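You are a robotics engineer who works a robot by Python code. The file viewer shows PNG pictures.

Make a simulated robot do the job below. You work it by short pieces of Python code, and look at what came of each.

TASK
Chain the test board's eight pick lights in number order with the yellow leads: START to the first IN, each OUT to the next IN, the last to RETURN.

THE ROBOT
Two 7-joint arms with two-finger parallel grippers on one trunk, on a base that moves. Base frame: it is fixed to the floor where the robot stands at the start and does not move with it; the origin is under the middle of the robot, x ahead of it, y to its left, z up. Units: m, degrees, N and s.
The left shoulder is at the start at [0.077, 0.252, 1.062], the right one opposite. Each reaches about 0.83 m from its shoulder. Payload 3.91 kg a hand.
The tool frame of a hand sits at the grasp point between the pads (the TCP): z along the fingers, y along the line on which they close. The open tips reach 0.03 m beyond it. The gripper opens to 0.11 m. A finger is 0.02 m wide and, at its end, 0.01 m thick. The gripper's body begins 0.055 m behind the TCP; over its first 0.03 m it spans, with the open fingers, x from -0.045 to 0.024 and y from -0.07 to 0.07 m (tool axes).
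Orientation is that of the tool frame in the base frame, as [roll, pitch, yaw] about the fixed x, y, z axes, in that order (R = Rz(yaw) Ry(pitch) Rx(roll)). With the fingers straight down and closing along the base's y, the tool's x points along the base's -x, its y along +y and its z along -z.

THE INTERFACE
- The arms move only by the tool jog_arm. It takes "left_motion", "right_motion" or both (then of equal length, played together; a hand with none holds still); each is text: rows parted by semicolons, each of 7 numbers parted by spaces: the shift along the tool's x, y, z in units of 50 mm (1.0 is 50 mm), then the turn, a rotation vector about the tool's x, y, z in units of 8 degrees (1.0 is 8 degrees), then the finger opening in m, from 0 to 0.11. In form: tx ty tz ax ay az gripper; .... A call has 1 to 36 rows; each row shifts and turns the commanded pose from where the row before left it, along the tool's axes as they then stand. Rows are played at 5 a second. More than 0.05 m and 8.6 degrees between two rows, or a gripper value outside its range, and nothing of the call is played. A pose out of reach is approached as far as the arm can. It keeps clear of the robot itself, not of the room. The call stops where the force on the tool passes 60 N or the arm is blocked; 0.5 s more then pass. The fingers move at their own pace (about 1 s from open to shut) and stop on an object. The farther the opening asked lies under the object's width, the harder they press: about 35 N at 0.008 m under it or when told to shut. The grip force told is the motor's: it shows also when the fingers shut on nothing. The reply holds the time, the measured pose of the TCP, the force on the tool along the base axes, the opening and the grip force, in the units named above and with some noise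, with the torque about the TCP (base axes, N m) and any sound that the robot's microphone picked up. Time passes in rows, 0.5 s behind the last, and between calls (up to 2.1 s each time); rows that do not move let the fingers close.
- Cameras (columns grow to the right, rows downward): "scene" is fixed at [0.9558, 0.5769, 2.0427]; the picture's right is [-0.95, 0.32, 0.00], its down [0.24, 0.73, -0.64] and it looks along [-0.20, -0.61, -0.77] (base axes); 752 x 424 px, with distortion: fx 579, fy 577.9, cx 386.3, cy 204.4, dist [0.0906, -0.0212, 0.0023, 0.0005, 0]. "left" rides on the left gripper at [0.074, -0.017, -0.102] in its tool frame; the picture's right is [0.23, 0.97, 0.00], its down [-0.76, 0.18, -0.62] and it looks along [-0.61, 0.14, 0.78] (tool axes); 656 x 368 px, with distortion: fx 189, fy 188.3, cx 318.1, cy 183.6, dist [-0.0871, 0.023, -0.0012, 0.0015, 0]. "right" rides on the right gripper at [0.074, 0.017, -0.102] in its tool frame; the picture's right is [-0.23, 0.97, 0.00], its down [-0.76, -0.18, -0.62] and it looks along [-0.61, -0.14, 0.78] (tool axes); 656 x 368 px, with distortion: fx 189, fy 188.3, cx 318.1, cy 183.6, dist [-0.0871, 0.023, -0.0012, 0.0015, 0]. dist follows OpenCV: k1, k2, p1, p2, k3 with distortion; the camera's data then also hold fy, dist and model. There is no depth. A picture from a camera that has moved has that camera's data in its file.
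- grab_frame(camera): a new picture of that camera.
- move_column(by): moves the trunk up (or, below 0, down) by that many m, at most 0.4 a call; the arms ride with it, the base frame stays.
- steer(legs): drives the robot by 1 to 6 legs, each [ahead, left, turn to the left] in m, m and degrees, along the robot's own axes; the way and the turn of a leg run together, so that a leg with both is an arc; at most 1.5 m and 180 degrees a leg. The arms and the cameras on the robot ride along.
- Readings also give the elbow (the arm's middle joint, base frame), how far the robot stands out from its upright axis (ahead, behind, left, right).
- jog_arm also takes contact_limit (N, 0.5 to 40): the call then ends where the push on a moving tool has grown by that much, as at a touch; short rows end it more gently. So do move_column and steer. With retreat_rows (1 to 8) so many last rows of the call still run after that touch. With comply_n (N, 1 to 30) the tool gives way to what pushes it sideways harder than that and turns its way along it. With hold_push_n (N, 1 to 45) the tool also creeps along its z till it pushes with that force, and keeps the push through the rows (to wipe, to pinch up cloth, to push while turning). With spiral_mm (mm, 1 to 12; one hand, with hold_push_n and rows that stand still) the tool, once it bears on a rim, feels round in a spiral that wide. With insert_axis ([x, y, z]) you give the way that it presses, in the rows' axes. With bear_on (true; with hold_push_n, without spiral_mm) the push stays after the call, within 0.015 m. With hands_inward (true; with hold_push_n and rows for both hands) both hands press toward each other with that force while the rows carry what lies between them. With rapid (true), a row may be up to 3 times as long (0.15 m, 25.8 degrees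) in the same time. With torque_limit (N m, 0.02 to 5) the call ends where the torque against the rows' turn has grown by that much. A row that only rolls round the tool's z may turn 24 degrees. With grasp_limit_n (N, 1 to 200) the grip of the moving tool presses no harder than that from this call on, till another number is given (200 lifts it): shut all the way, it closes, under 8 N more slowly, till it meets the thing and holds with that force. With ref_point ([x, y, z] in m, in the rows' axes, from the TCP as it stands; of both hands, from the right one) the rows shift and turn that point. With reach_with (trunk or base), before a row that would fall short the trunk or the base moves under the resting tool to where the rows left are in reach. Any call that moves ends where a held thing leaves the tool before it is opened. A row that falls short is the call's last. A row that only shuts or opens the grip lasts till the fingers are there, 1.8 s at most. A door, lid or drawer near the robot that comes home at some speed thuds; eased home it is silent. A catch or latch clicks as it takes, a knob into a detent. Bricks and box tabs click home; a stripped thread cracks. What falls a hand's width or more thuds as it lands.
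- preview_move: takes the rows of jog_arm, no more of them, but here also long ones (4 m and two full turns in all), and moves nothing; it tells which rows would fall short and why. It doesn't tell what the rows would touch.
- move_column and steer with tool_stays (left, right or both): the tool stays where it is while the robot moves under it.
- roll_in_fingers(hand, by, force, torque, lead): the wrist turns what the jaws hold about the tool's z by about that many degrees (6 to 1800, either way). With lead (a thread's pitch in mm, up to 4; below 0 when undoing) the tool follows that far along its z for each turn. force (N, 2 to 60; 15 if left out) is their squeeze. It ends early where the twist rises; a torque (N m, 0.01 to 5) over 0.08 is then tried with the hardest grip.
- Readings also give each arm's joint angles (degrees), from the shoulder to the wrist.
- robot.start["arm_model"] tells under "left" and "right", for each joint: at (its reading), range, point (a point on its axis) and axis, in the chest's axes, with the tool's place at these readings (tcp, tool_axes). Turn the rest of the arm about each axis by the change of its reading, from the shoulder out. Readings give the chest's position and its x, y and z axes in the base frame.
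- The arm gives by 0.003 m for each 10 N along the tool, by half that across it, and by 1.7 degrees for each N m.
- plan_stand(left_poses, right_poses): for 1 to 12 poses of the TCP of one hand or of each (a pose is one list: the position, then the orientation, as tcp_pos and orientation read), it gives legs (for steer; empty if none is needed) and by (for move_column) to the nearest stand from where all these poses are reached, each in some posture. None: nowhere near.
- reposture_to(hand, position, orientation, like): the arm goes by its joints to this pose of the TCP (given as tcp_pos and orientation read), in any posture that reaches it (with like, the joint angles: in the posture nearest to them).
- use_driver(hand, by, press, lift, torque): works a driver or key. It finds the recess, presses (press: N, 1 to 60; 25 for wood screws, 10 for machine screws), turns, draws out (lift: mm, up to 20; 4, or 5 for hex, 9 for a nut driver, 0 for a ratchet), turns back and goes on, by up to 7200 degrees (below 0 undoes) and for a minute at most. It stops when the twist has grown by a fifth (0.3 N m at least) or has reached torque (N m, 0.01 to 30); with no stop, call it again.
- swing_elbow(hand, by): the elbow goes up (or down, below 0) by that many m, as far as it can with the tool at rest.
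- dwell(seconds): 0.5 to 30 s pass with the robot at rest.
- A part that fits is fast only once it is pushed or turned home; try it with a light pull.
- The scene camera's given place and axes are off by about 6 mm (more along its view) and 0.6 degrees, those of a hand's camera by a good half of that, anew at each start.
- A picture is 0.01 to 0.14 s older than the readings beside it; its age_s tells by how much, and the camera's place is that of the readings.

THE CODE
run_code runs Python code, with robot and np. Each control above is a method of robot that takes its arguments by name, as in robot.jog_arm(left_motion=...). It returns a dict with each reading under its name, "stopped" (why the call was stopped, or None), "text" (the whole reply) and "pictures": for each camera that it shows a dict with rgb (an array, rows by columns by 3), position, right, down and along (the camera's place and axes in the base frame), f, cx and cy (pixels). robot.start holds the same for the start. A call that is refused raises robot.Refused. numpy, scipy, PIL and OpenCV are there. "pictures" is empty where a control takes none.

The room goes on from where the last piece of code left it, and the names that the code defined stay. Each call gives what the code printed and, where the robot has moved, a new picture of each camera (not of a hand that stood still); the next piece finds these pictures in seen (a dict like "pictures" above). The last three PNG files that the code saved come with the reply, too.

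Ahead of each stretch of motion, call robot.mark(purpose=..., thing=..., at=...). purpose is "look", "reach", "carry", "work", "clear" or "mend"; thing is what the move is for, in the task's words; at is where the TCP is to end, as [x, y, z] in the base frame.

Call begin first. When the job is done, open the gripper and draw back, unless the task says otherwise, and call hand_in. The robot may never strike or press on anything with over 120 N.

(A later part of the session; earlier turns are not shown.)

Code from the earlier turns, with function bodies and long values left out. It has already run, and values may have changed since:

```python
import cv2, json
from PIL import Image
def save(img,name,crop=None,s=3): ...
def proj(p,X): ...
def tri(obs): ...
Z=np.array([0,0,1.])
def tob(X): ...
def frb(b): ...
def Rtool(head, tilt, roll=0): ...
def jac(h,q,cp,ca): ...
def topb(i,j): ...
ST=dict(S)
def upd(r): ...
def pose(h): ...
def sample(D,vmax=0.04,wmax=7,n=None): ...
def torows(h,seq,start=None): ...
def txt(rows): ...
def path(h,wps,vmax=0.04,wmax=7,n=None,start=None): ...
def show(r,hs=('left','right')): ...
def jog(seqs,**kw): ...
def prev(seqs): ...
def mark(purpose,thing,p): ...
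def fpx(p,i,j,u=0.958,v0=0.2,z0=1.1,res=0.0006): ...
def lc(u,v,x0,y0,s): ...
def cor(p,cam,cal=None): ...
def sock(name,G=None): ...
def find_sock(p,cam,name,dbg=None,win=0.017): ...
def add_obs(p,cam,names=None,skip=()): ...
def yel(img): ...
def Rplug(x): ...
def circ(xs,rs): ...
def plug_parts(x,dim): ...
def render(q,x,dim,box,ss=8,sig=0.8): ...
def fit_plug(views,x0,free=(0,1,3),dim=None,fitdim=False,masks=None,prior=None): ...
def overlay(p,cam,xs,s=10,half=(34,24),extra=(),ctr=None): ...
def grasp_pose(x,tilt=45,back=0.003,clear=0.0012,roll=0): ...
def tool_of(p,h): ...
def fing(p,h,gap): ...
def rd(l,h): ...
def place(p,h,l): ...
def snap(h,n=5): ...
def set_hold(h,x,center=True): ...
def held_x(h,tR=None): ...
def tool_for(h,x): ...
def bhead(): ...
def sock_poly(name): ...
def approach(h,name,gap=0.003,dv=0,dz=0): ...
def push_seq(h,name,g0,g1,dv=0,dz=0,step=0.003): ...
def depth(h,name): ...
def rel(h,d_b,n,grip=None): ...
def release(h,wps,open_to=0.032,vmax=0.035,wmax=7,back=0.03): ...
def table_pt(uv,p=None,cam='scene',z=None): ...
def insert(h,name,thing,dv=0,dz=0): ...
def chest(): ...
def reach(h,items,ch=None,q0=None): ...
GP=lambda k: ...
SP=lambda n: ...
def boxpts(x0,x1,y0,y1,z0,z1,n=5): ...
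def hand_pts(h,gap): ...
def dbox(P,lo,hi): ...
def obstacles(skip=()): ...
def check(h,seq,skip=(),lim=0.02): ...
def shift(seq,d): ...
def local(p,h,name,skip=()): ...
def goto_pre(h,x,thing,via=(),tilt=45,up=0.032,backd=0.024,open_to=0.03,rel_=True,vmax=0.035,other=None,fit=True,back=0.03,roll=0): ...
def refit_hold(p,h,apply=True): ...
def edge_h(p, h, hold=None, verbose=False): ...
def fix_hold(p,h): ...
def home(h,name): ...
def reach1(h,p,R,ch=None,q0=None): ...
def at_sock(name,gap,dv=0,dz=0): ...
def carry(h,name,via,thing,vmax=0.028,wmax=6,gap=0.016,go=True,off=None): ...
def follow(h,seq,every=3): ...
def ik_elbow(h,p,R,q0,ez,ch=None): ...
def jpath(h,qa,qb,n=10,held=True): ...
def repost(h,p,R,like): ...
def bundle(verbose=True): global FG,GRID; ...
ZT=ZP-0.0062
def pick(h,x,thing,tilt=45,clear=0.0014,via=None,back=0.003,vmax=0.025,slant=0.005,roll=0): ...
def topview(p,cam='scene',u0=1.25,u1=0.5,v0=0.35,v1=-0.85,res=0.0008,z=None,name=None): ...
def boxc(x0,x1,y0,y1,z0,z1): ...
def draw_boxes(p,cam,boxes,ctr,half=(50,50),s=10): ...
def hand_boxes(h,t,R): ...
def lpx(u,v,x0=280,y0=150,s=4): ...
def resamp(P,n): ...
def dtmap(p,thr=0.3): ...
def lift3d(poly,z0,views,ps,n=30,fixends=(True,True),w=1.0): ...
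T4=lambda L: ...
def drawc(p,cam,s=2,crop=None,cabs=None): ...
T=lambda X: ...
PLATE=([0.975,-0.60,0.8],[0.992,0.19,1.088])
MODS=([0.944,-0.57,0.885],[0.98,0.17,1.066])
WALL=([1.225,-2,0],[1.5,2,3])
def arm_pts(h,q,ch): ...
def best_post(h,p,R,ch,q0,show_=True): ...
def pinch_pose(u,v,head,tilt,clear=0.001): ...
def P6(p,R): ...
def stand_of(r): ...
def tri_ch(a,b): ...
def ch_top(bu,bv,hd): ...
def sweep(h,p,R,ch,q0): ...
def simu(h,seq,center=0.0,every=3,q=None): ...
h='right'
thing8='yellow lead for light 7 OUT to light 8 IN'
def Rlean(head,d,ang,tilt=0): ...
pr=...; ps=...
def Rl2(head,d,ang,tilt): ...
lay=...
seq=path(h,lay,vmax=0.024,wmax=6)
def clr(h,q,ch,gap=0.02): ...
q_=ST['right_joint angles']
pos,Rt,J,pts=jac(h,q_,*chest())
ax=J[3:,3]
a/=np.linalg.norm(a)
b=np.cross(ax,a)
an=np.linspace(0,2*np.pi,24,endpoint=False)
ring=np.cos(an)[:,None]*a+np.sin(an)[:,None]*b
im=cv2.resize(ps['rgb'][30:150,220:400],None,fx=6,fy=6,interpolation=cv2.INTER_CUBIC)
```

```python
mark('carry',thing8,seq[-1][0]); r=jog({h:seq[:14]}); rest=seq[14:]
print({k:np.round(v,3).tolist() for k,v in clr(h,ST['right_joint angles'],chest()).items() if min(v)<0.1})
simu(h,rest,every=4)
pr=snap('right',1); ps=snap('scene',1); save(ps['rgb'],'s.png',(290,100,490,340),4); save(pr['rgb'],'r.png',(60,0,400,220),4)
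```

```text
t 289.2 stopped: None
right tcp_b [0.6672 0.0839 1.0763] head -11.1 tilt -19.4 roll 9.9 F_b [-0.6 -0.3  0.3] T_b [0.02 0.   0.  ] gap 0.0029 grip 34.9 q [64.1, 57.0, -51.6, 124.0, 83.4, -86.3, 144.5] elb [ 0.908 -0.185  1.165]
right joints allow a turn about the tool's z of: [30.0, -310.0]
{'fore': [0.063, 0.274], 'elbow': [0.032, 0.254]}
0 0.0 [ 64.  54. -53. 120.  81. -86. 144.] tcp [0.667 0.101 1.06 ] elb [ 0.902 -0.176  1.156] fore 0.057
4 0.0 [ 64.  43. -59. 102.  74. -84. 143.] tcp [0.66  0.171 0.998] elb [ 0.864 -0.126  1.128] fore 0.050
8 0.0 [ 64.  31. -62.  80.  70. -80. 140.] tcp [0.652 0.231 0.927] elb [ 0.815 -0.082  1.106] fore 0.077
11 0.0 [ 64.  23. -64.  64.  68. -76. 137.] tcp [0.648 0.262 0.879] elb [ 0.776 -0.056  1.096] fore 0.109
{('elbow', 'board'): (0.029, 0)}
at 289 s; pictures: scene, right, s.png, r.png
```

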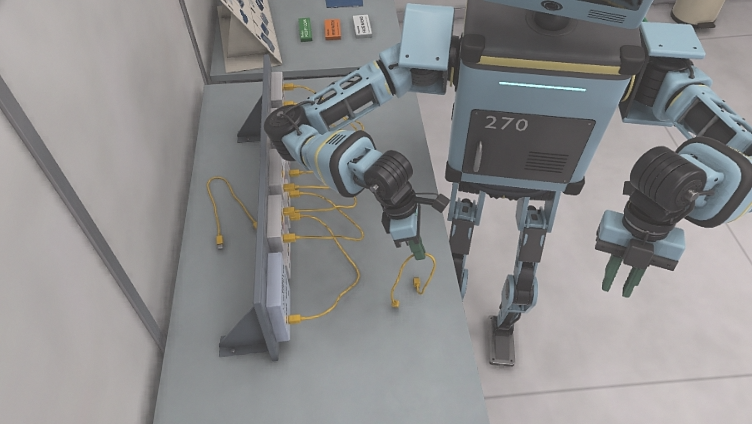

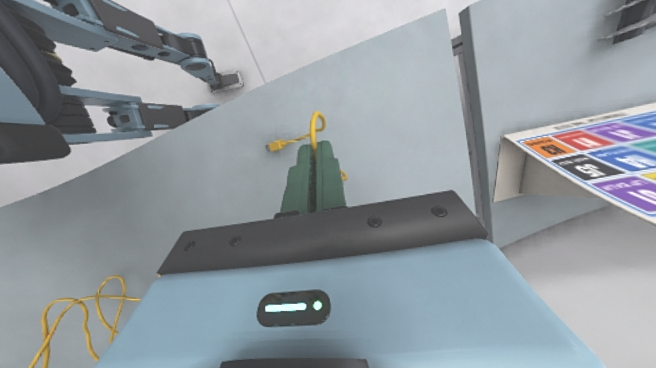

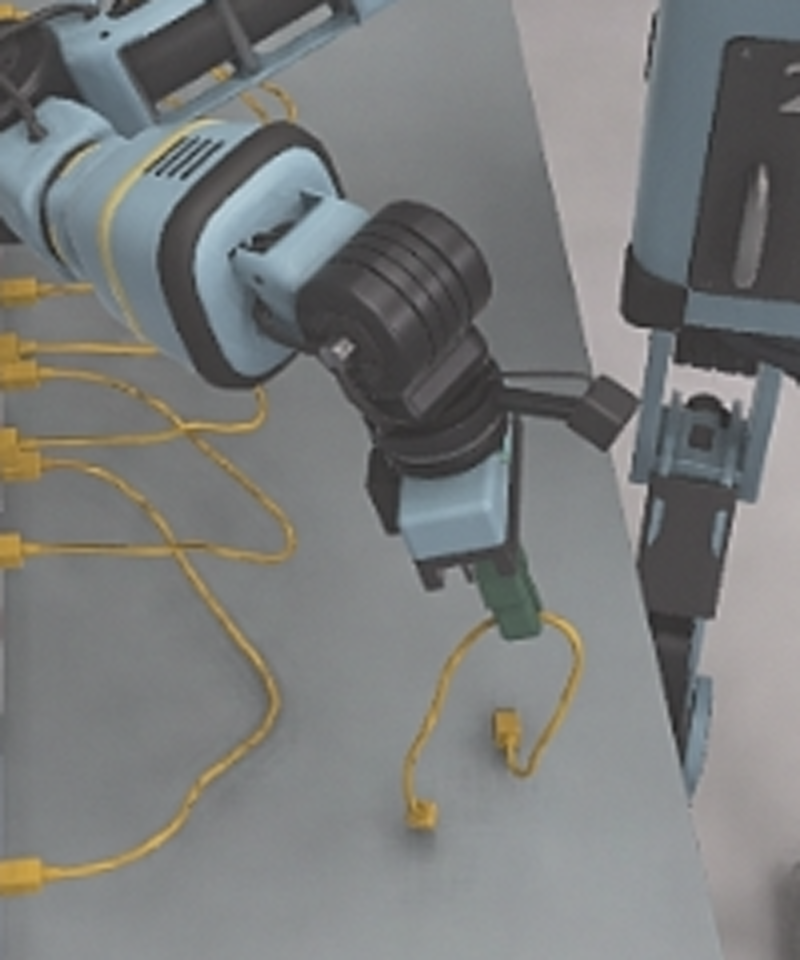

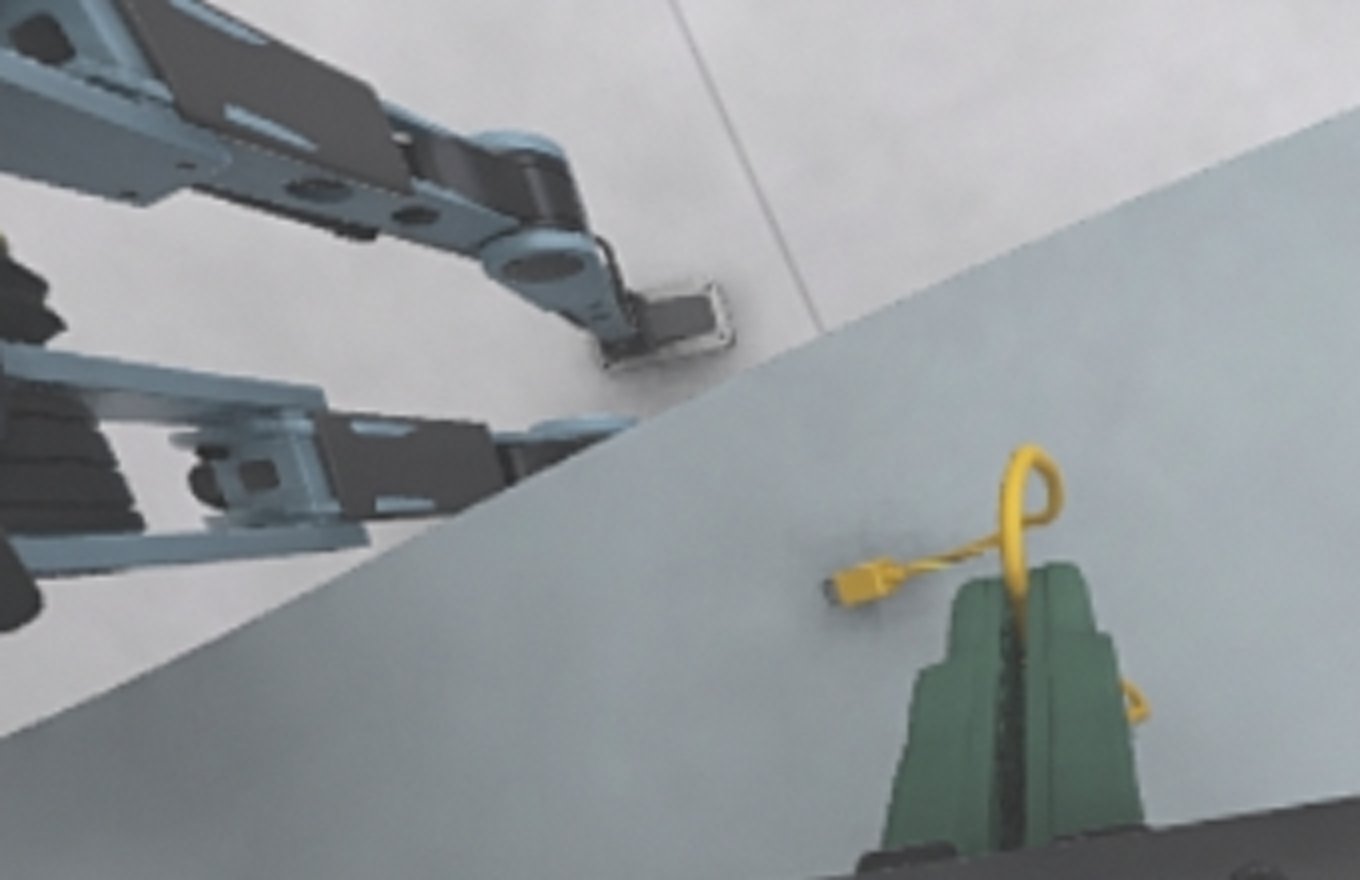

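```python
seq=path(h,[(frb([0.662,0.15,1.02]),Rl2(-16,88,7,-17)),(frb([0.654,0.23,0.95]),Rl2(-22,88,4,-16)),(frb([0.648,0.28,0.879]),Rl2(-28,88,2,-15))],vmax=0.024,wmax=6)
simu(h,seq,every=4); pv=prev({h:seq})
if 'every row is in reach' in pv['text']:
    r=jog({h:seq})
    pr=snap('right',2); ps=snap('scene',3); save(ps['rgb'],'s.png',(290,200,490,424),5); save(pr['rgb'],'r.png',(0,0,400,300),3)
```

```text
0 0.0 [ 64.  55. -53. 122.  82. -86. 145.] tcp [0.667 0.094 1.068] elb [ 0.905 -0.181  1.16 ] fore 0.060
4 0.0 [ 64.  44. -58. 104.  75. -84. 143.] tcp [0.661 0.165 1.008] elb [ 0.869 -0.132  1.131] fore 0.050
8 0.0 [ 65.  32. -61.  82.  70. -80. 139.] tcp [0.654 0.234 0.945] elb [ 0.82  -0.083  1.112] fore 0.075
12 0.0 [ 65.  20. -64.  60.  67. -73. 135.] tcp [0.648 0.28  0.879] elb [ 0.765 -0.047  1.099] fore 0.118
{('elbow', 'board'): (0.029, 0)}
13 rows: every row is in reach
t 292.3 stopped: None
right tcp_b [0.6476 0.2789 0.8775] head -27.6 tilt -15.8 roll 2.0 F_b [ 0.9 -0.4  0. ] T_b [-0.01 -0.02  0.02] gap 0.0031 grip 35.2 q [64.6, 20.6, -63.0, 60.7, 66.7, -73.7, 134.5] elb [ 0.765 -0.047  1.097]
right joints allow a turn about the tool's z of: [40.0, -310.0]
at 292 s; pictures: scene, right, s.png, r.png
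```

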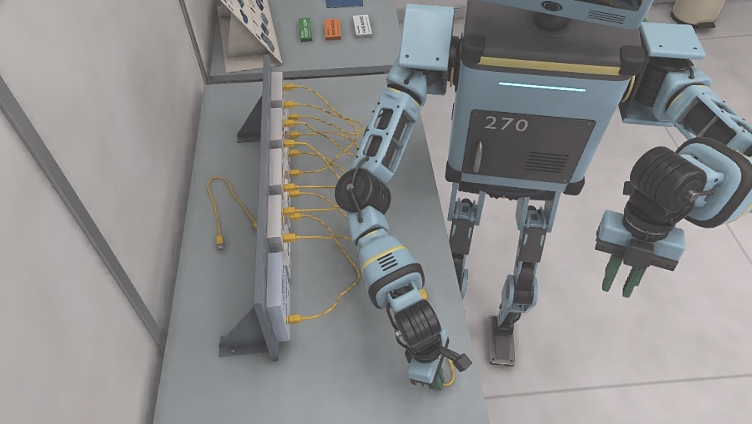

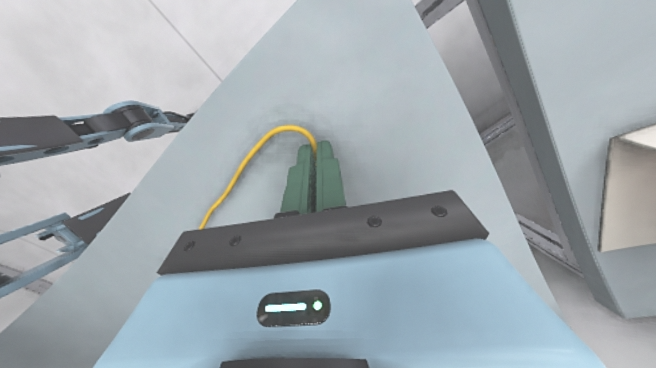

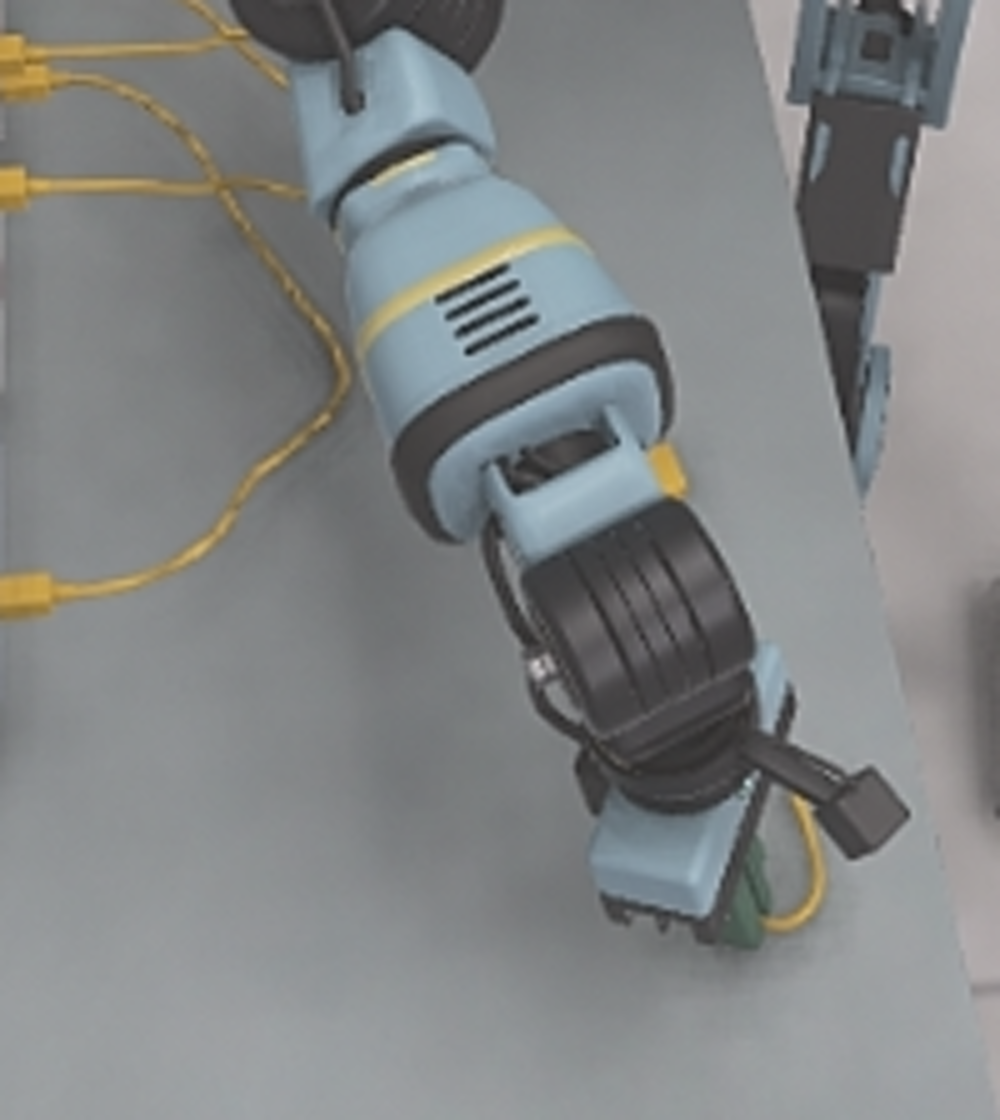

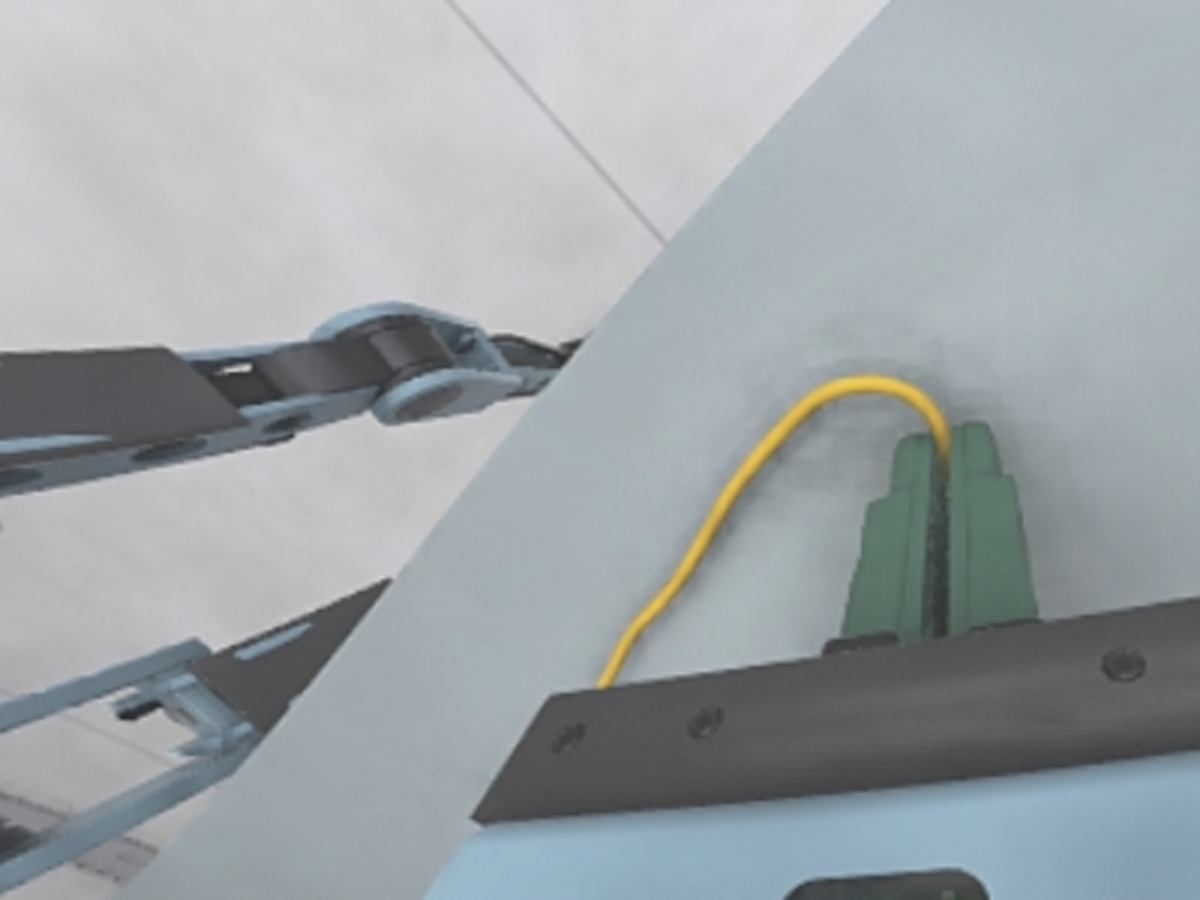

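```python
thing9='yellow lead for light 8 OUT to RETURN'
gH,RH=pinch_pose(1.151,-0.384,0,1)
p_,R_=pose(h)
wps=[(p_+frb([0.002,-0.005,0.05]),R_,0.018),(frb([0.74,0.19,1.08]),Rlean(-20,70,12,-8)),(frb([0.92,0.06,1.20]),Rlean(-10,50,18)),(frb([1.08,-0.17,1.20]),Rlean(0,20,10)),(frb([1.142,-0.37,1.14]),Rtool(0,3)),(gH+frb([-0.003,0,0.15]),RH),(gH,RH)]
seq=[(p_,R_,0.018)]+path(h,wps,vmax=0.04,start=(p_,R_,0.018))
print(len(seq)); simu(h,seq,every=3); prev({h:seq})
w=topview(ps,'scene',1.22,1.08,-0.30,-0.44,res=0.0002,z=ZT+0.002,name='t.png')
```

```text
35
0 0.0 [ 65.  20. -63.  60.  67. -74. 134.] tcp [0.648 0.279 0.878] elb [ 0.766 -0.048  1.097] fore 0.118
3 0.0 [ 69.  28. -62.  78.  68. -84. 142.] tcp [0.661 0.26  0.972] elb [ 0.807 -0.06   1.129] fore 0.092
6 0.0 [ 73.  42. -58.  95.  71. -92. 141.] tcp [0.72  0.207 1.058] elb [ 0.866 -0.105  1.166] fore 0.077
9 0.0 [  78.   54.  -55.  104.   75. -100.  134.] tcp [0.792 0.153 1.13 ] elb [ 0.906 -0.155  1.206] fore 0.093
12 0.0 [  83.   65.  -52.  105.   78. -106.  121.] tcp [0.876 0.097 1.188] elb [ 0.93  -0.214  1.238] fore 0.120
15 0.0 [  81.   81.  -50.  105.   81. -104.  103.] tcp [0.959 0.018 1.2  ] elb [ 0.94  -0.301  1.257] fore 0.137
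18 0.0 [  79.   96.  -51.  101.   87. -101.   84.] tcp [ 1.029 -0.076  1.2  ] elb [ 0.927 -0.382  1.28 ] fore 0.159
21 0.0 [ 78. 108. -55.  95.  91. -98.  63.] tcp [ 1.083 -0.178  1.2  ] elb [ 0.901 -0.443  1.302] fore 0.182
24 0.0 [ 80. 118. -64.  87.  95. -95.  46.] tcp [ 1.119 -0.288  1.183] elb [ 0.869 -0.491  1.312] fore 0.198
27 0.0 [ 83. 122. -78.  77.  96. -89.  31.] tcp [ 1.144 -0.375  1.122] elb [ 0.857 -0.508  1.302] fore 0.163
30 0.0 [  90.  118. -100.   73.   98.  -74.   28.] tcp [ 1.148 -0.384  1.006] elb [ 0.868 -0.499  1.272] fore 0.086
33 0.0 [ 100.  110. -129.   63.  107.  -57.   24.] tcp [ 1.15  -0.384  0.89 ] elb [ 0.893 -0.463  1.236] fore 0.021
34 0.0 [ 104.  108. -135.   60.  110.  -54.   22.] tcp [ 1.15  -0.384  0.872] elb [ 0.897 -0.454  1.229] fore 0.015
{('drum', 'wall'): (0.03, 32), ('motor', 'wall'): (0.031, 34), ('fore', 'board'): (0.015, 34)}
35 rows: every row is in reach
at 292 s; pictures: scene, t.png
```

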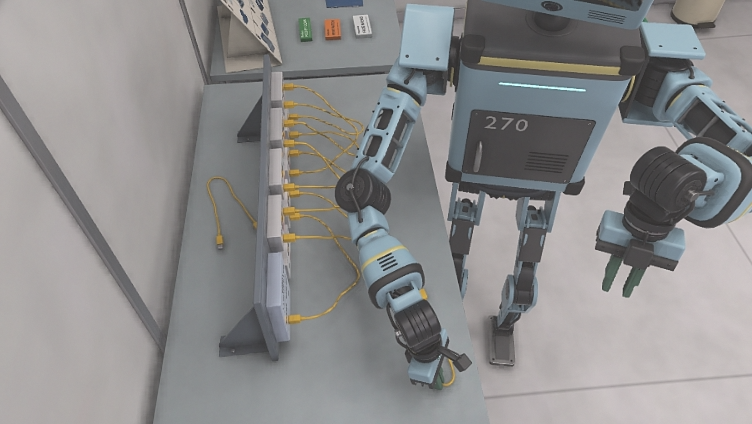

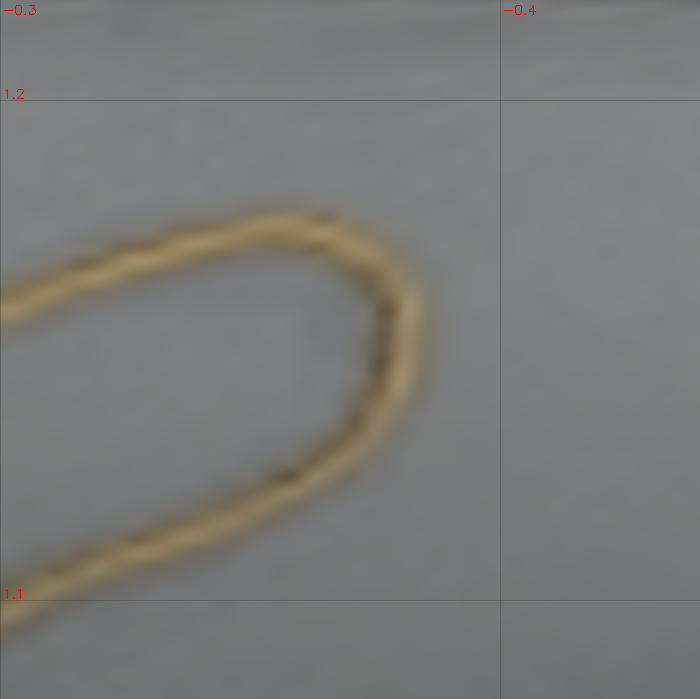

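```python
gH,RH=pinch_pose(1.151,-0.381,-3,0)
wps=[(p_+frb([0.002,-0.005,0.05]),R_,0.018),(frb([0.74,0.19,1.08]),Rlean(-20,70,10,-8)),(frb([0.92,0.06,1.21]),Rlean(-10,50,12)),(frb([1.08,-0.17,1.21]),Rlean(0,20,4)),(frb([1.142,-0.37,1.14]),Rtool(-3,1)),(gH+frb([-0.002,0,0.15]),RH),(gH+0.075*Z,RH)]
seq=[(p_,R_,0.018)]+path(h,wps,vmax=0.04,start=(p_,R_,0.018))
simu(h,seq,every=6); pv=prev({h:seq})
if 'every row is in reach' in pv['text']:
    mark('reach',thing9,gH); r=jog({h:seq})
    print({k:np.round(v,3).tolist() for k,v in clr(h,ST['right_joint angles'],chest()).items() if min(v)<0.1})
    simu(h,path(h,[(gH,RH)],vmax=0.02))
    pr=snap('right',5); ps=snap('scene',5); save(ps['rgb'],'s.png',(150,0,490,424),3)
    a=topview(pr,'right',1.22,1.08,-0.30,-0.44,res=0.0002,z=ZT+0.002)
    for s_ in (1,-1):
        P=tob(np.array([[x_,s_*y_,0.03] for x_,y_ in ((-.01,.009),(.01,.009),(.01,.02),(-.01,.02))])@RH.T+gH)
        cv2.polylines(a,[np.c_[(-0.30-P[:,1])/0.0002,(1.22-P[:,0])/0.0002].astype(np.int32)],True,(0,0,255),1)
    Image.fromarray(np.hstack([a,w])).save('t.png')
```

```text
0 0.0 [ 65.  20. -63.  60.  67. -74. 134.] tcp [0.648 0.279 0.878] elb [ 0.766 -0.048  1.097] fore 0.118
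6 0.0 [ 74.  42. -58.  94.  72. -93. 141.] tcp [0.721 0.206 1.059] elb [ 0.865 -0.103  1.167] fore 0.078
12 0.0 [  85.   63.  -52.  100.   81. -110.  119.] tcp [0.876 0.097 1.197] elb [ 0.927 -0.2    1.241] fore 0.124
18 0.0 [  81.   92.  -50.   96.   89. -108.   82.] tcp [ 1.029 -0.077  1.21 ] elb [ 0.932 -0.362  1.274] fore 0.154
24 0.0 [  81.  116.  -63.   83.   94. -101.   46.] tcp [ 1.119 -0.291  1.189] elb [ 0.878 -0.481  1.306] fore 0.189
30 0.0 [  92.  117. -101.   71.   98.  -76.   31.] tcp [ 1.15  -0.381  1.004] elb [ 0.872 -0.495  1.266] fore 0.084
32 0.0 [  96.  114. -114.   67.  101.  -67.   29.] tcp [ 1.151 -0.381  0.947] elb [ 0.882 -0.481  1.25 ] fore 0.050
{('drum', 'wall'): (0.025, 31), ('motor', 'wall'): (0.028, 32), ('wrist', 'wall'): (0.036, 31)}
33 rows: every row is in reach
t 299.6 stopped: None
right tcp_b [ 1.147  -0.3835  0.9465] head -3.5 tilt 0.0 roll 0.1 F_b [-0.5 -0.5 -0.3] T_b [0.01 0.01 0.  ] gap 0.018 grip 0.1 q [94.9, 114.7, -113.3, 68.4, 101.1, -66.9, 29.7] elb [ 0.879 -0.481  1.252]
right joints allow a turn about the tool's z of: [140.0, -200.0]
{'fore': [0.049, 0.057], 'drum': [0.115, 0.028], 'finger': [0.143, 0.065], 'rail': [0.128, 0.046], 'motor': [0.174, 0.032], 'cam': [0.058, 0.141], 'wrist': [0.117, 0.039]}
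0 0.0 [  96.  114. -116.   68.  102.  -65.   29.] tcp [ 1.148 -0.383  0.936] elb [ 0.882 -0.481  1.249] fore 0.043
3 0.0 [ 104.  108. -133.   60.  109.  -57.   25.] tcp [ 1.151 -0.381  0.88 ] elb [ 0.897 -0.454  1.23 ] fore 0.020
4 0.0 [ 105.  107. -137.   59.  110.  -56.   24.] tcp [ 1.151 -0.381  0.872] elb [ 0.899 -0.449  1.226] fore 0.017
{('drum', 'wall'): (0.028, 4), ('motor', 'wall'): (0.028, 4), ('wrist', 'wall'): (0.036, 4), ('fore', 'board'): (0.017, 4)}
at 300 s; pictures: scene, right, s.png, t.png
```

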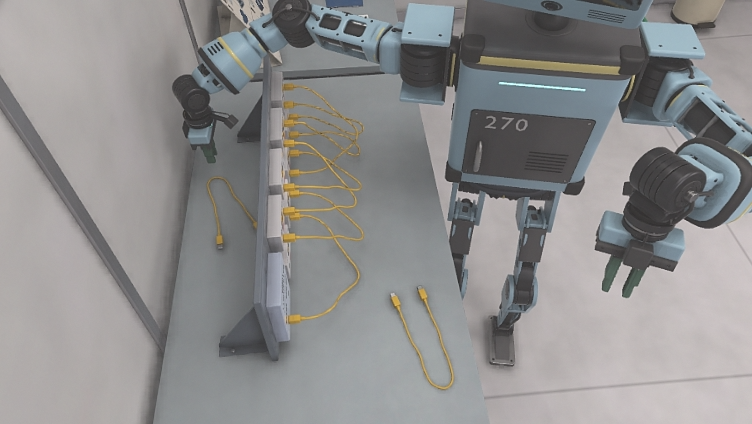

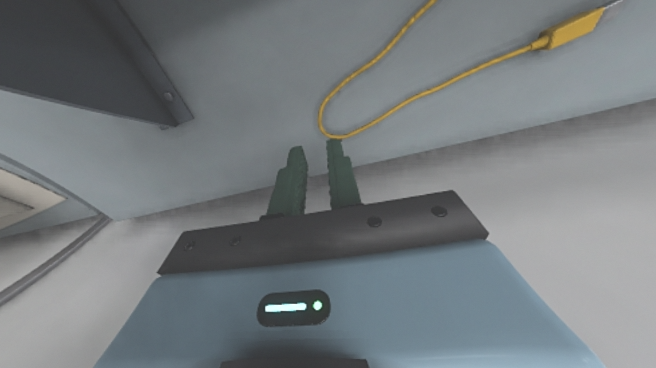

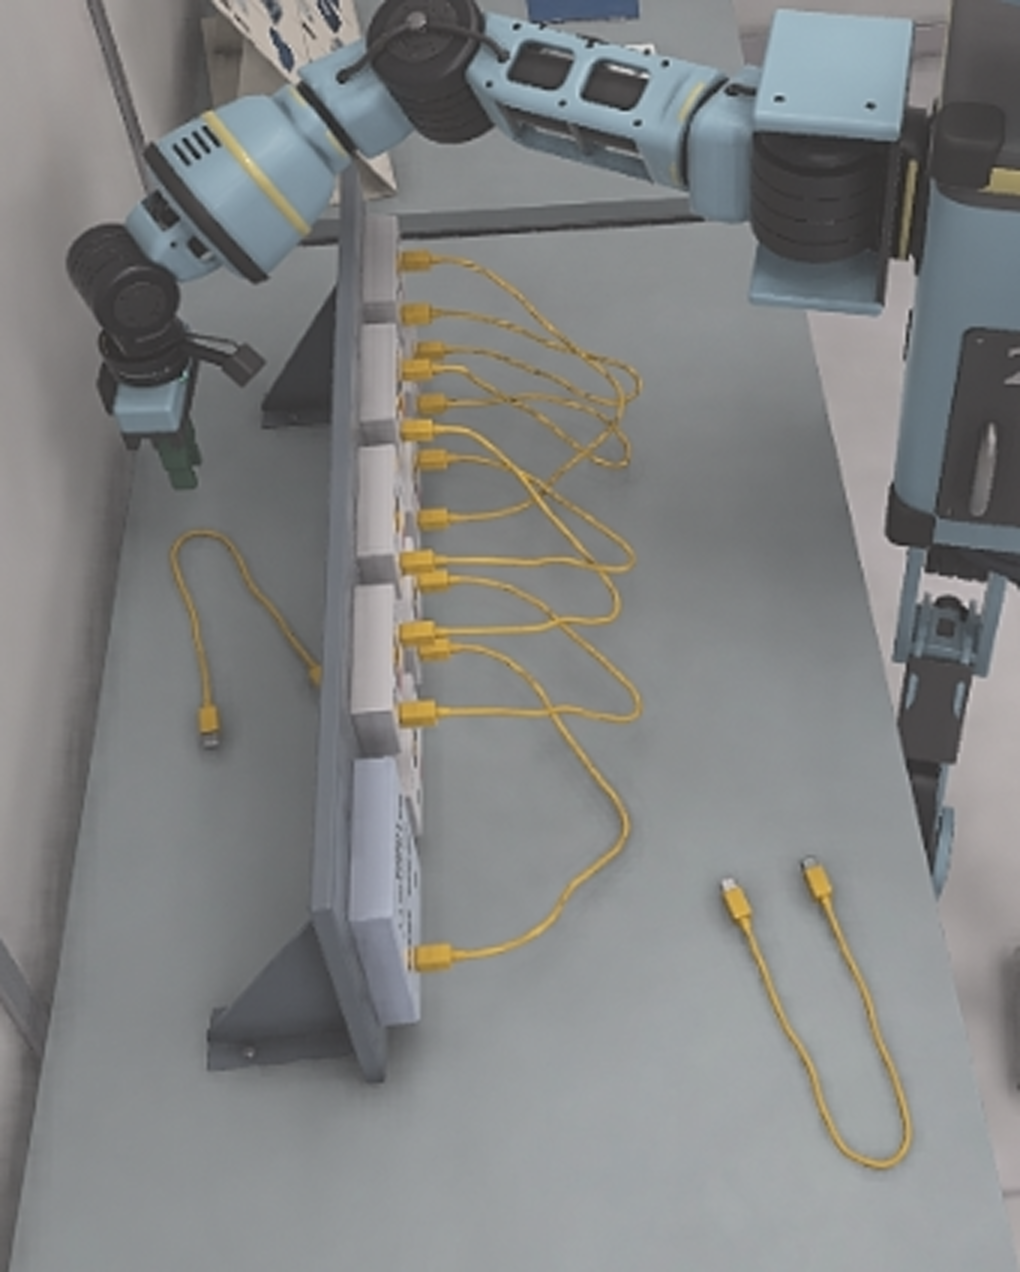

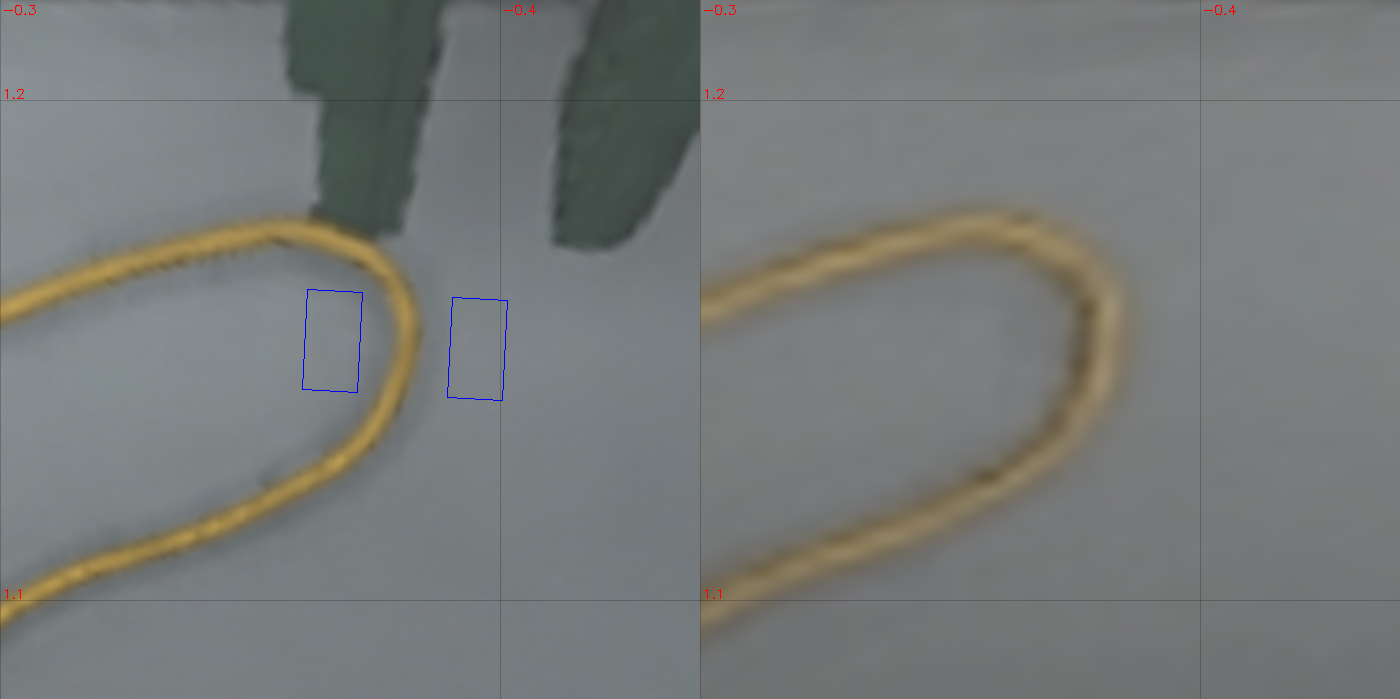

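```python
mark('reach',thing9,gH)
r=upd(robot.swing_elbow(hand='right',by=0.04)); show(r,['right'])
gH,RH=pinch_pose(1.147,-0.3795,-12,-1,clear=0.0002)
seq=path(h,[(gH+0.02*Z,RH,0.015)],vmax=0.02,wmax=5); seq=seq[:-1] if len(seq)>2 else seq
seq+=path(h,[(gH,RH,0.015)],vmax=0.010,start=seq[-1]); seq+=[(gH,RH,0.0)]
qe=simu(h,seq,every=2); pv=prev({h:seq}); c=clr(h,qe,chest())
if 'every row is in reach' in pv['text'] and c['fore'][0]>0.024:
    r=jog({h:seq})
    print({k:np.round(v,3).tolist() for k,v in clr(h,ST['right_joint angles'],chest()).items() if min(v)<0.1})
    pr=snap('right'); save(pr['rgb'][::-1,::-1].copy(),'r.png',(230,130,530,330),4)
```

```text
t 300.9 stopped: None
right tcp_b [ 1.1471 -0.3838  0.9467] head -3.5 tilt 0.0 roll 0.1 F_b [-0.2 -0.1  0.7] T_b [ 0.    0.   -0.01] gap 0.018 grip 0.2 q [71.9, 111.4, -106.8, 68.5, 117.3, -57.3, 25.9] elb [ 0.893 -0.462  1.294]
0 0.0 [  72.  110. -109.   68.  118.  -56.   27.] tcp [ 1.147 -0.383  0.937] elb [ 0.895 -0.457  1.288] fore 0.061
2 0.0 [  75.  105. -118.   63.  125.  -52.   29.] tcp [ 1.147 -0.38   0.9  ] elb [ 0.907 -0.438  1.27 ] fore 0.042
4 0.0 [  76.  103. -122.   61.  128.  -50.   28.] tcp [ 1.147 -0.38   0.885] elb [ 0.911 -0.429  1.263] fore 0.035
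6 0.0 [  77.  101. -127.   59.  132.  -48.   27.] tcp [ 1.148 -0.38   0.871] elb [ 0.915 -0.42   1.256] fore 0.030
7 0.0 [  77.  101. -127.   59.  132.  -48.   27.] tcp [ 1.148 -0.38   0.871] elb [ 0.915 -0.42   1.256] fore 0.030
{('drum', 'wall'): (0.031, 3), ('motor', 'wall'): (0.029, 7), ('wrist', 'wall'): (0.031, 7), ('rail', 'wall'): (0.037, 5), ('fore', 'board'): (0.03, 6)}
8 rows: every row is in reach
t 303.3 stopped: None
right tcp_b [ 1.1475 -0.3789  0.8714] head -11.7 tilt -1.1 roll -0.3 F_b [ 0.  -0.2  0.3] T_b [ 0.02  0.01 -0.01] gap 0.0034 grip 35.1 q [76.3, 100.8, -126.2, 58.9, 132.2, -48.1, 26.2] elb [ 0.916 -0.42   1.255]
right joints allow a turn about the tool's z of: [150.0, -200.0]
{'fore': [0.031, 0.048], 'drum': [0.118, 0.032], 'finger': [0.14, 0.06], 'rail': [0.123, 0.037], 'motor': [0.174, 0.028], 'cam': [0.061, 0.132], 'wrist': [0.115, 0.03]}
at 303 s; pictures: scene, right, r.png
```

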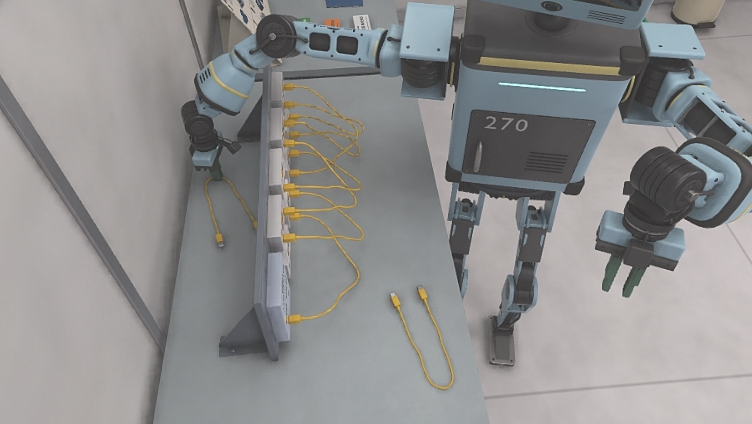

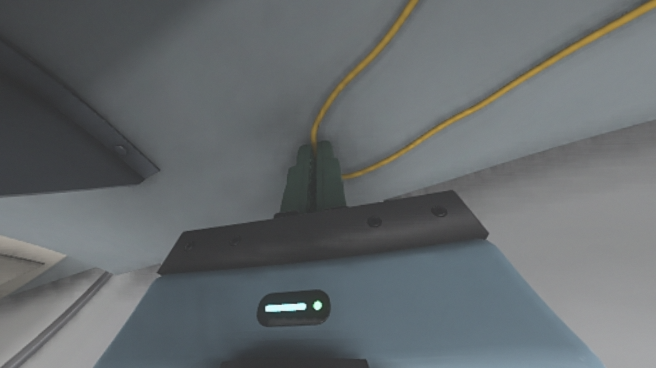

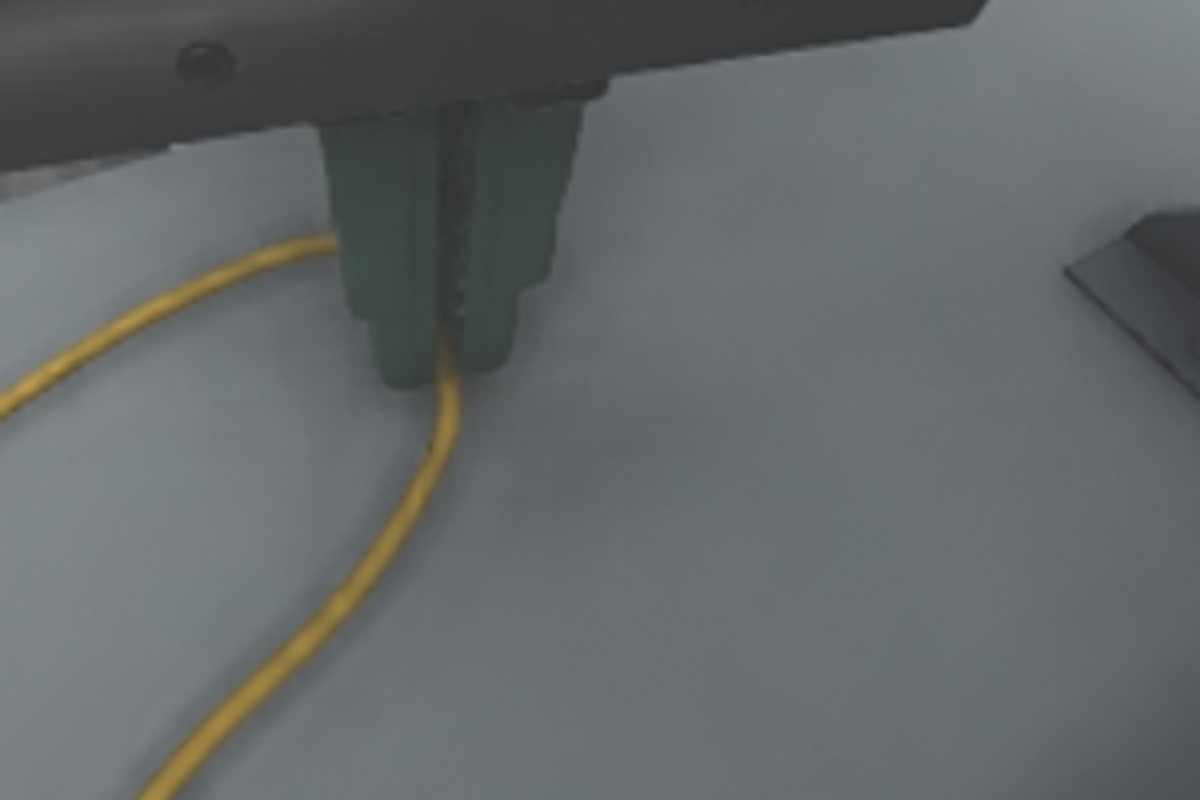

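```python
top=[(frb([1.143,-0.372,0.94]),Rtool(-12,-1)),(frb([1.128,-0.33,1.04]),Rtool(-8,0)),(frb([1.105,-0.255,1.135]),Rtool(0,3)),(frb([1.09,-0.14,1.185]),Rtool(12,9)),(frb([1.08,-0.01,1.215]),Rtool(28,22)),(frb([1.08,0.05,1.32]),Rtool(42,46)),(frb([1.06,0.08,1.45]),Rtool(52,64))]
seq=path(h,top,vmax=0.032,wmax=7); print(len(seq))
qe=simu(h,seq,every=3); pv=prev({h:seq})
```

```text
27
0 0.0 [  75.  104. -120.   62.  127.  -50.   29.] tcp [ 1.147 -0.378  0.889] elb [ 0.91  -0.43   1.265] fore 0.037
3 0.0 [ 69. 114. -98.  75. 113. -62.  39.] tcp [ 1.138 -0.36   0.982] elb [ 0.885 -0.469  1.308] fore 0.087
6 0.0 [ 65. 119. -80.  84. 107. -72.  45.] tcp [ 1.123 -0.315  1.065] elb [ 0.872 -0.479  1.336] fore 0.140
9 0.0 [ 62. 118. -64.  90. 104. -82.  50.] tcp [ 1.105 -0.254  1.136] elb [ 0.875 -0.469  1.349] fore 0.188
12 0.0 [ 57. 110. -47.  92.  97. -90.  53.] tcp [ 1.093 -0.168  1.176] elb [ 0.901 -0.43   1.334] fore 0.206
15 0.0 [ 54.  94. -28.  91.  81. -99.  52.] tcp [ 1.084 -0.076  1.198] elb [ 0.931 -0.365  1.283] fore 0.159
18 0.0 [  63.   77.  -22.   90.   60. -104.   42.] tcp [1.08  0.007 1.23 ] elb [ 0.939 -0.289  1.232] fore 0.112
21 0.0 [ 73.  72. -22.  92.  51. -98.  31.] tcp [1.08  0.048 1.314] elb [ 0.938 -0.262  1.237] fore 0.126
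24 0.0 [ 85.  66. -22.  90.  46. -94.  22.] tcp [1.069 0.073 1.405] elb [ 0.934 -0.228  1.254] fore 0.153
26 0.0 [ 91.  63. -23.  88.  45. -93.  18.] tcp [1.06 0.08 1.45] elb [ 0.93  -0.21   1.268] fore 0.171
{('fore', 'board'): (0.037, 0), ('drum', 'wall'): (0.031, 1), ('rail', 'wall'): (0.038, 0), ('motor', 'wall'): (0.029, 0), ('wrist', 'wall'): (0.031, 0)}
27 rows: every row is in reach
at 303 s; pictures: scene
```

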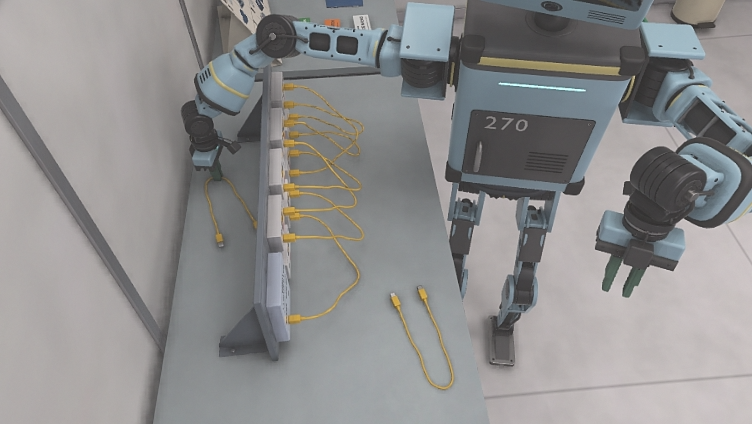

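```python
mark('carry',thing9,seq[-1][0]); r=jog({h:seq})
pr=snap('right',1); ps=snap('scene',1); save(ps['rgb'],'s.png',(120,0,420,330),3); save(pr['rgb'],'r.png',(150,0,500,220),3)
```

```text
t 309.3 stopped: None
right tcp_b [1.0619 0.0771 1.45  ] head 52.1 tilt 64.3 roll 0.2 F_b [0.5 0.4 0.3] T_b [0.02 0.01 0.  ] gap 0.0035 grip 34.9 q [91.1, 64.3, -23.8, 87.7, 45.8, -91.7, 18.6] elb [ 0.933 -0.217  1.267]
right joints allow a turn about the tool's z of: [230.0, -200.0]
at 310 s; pictures: scene, right, s.png, r.png
```

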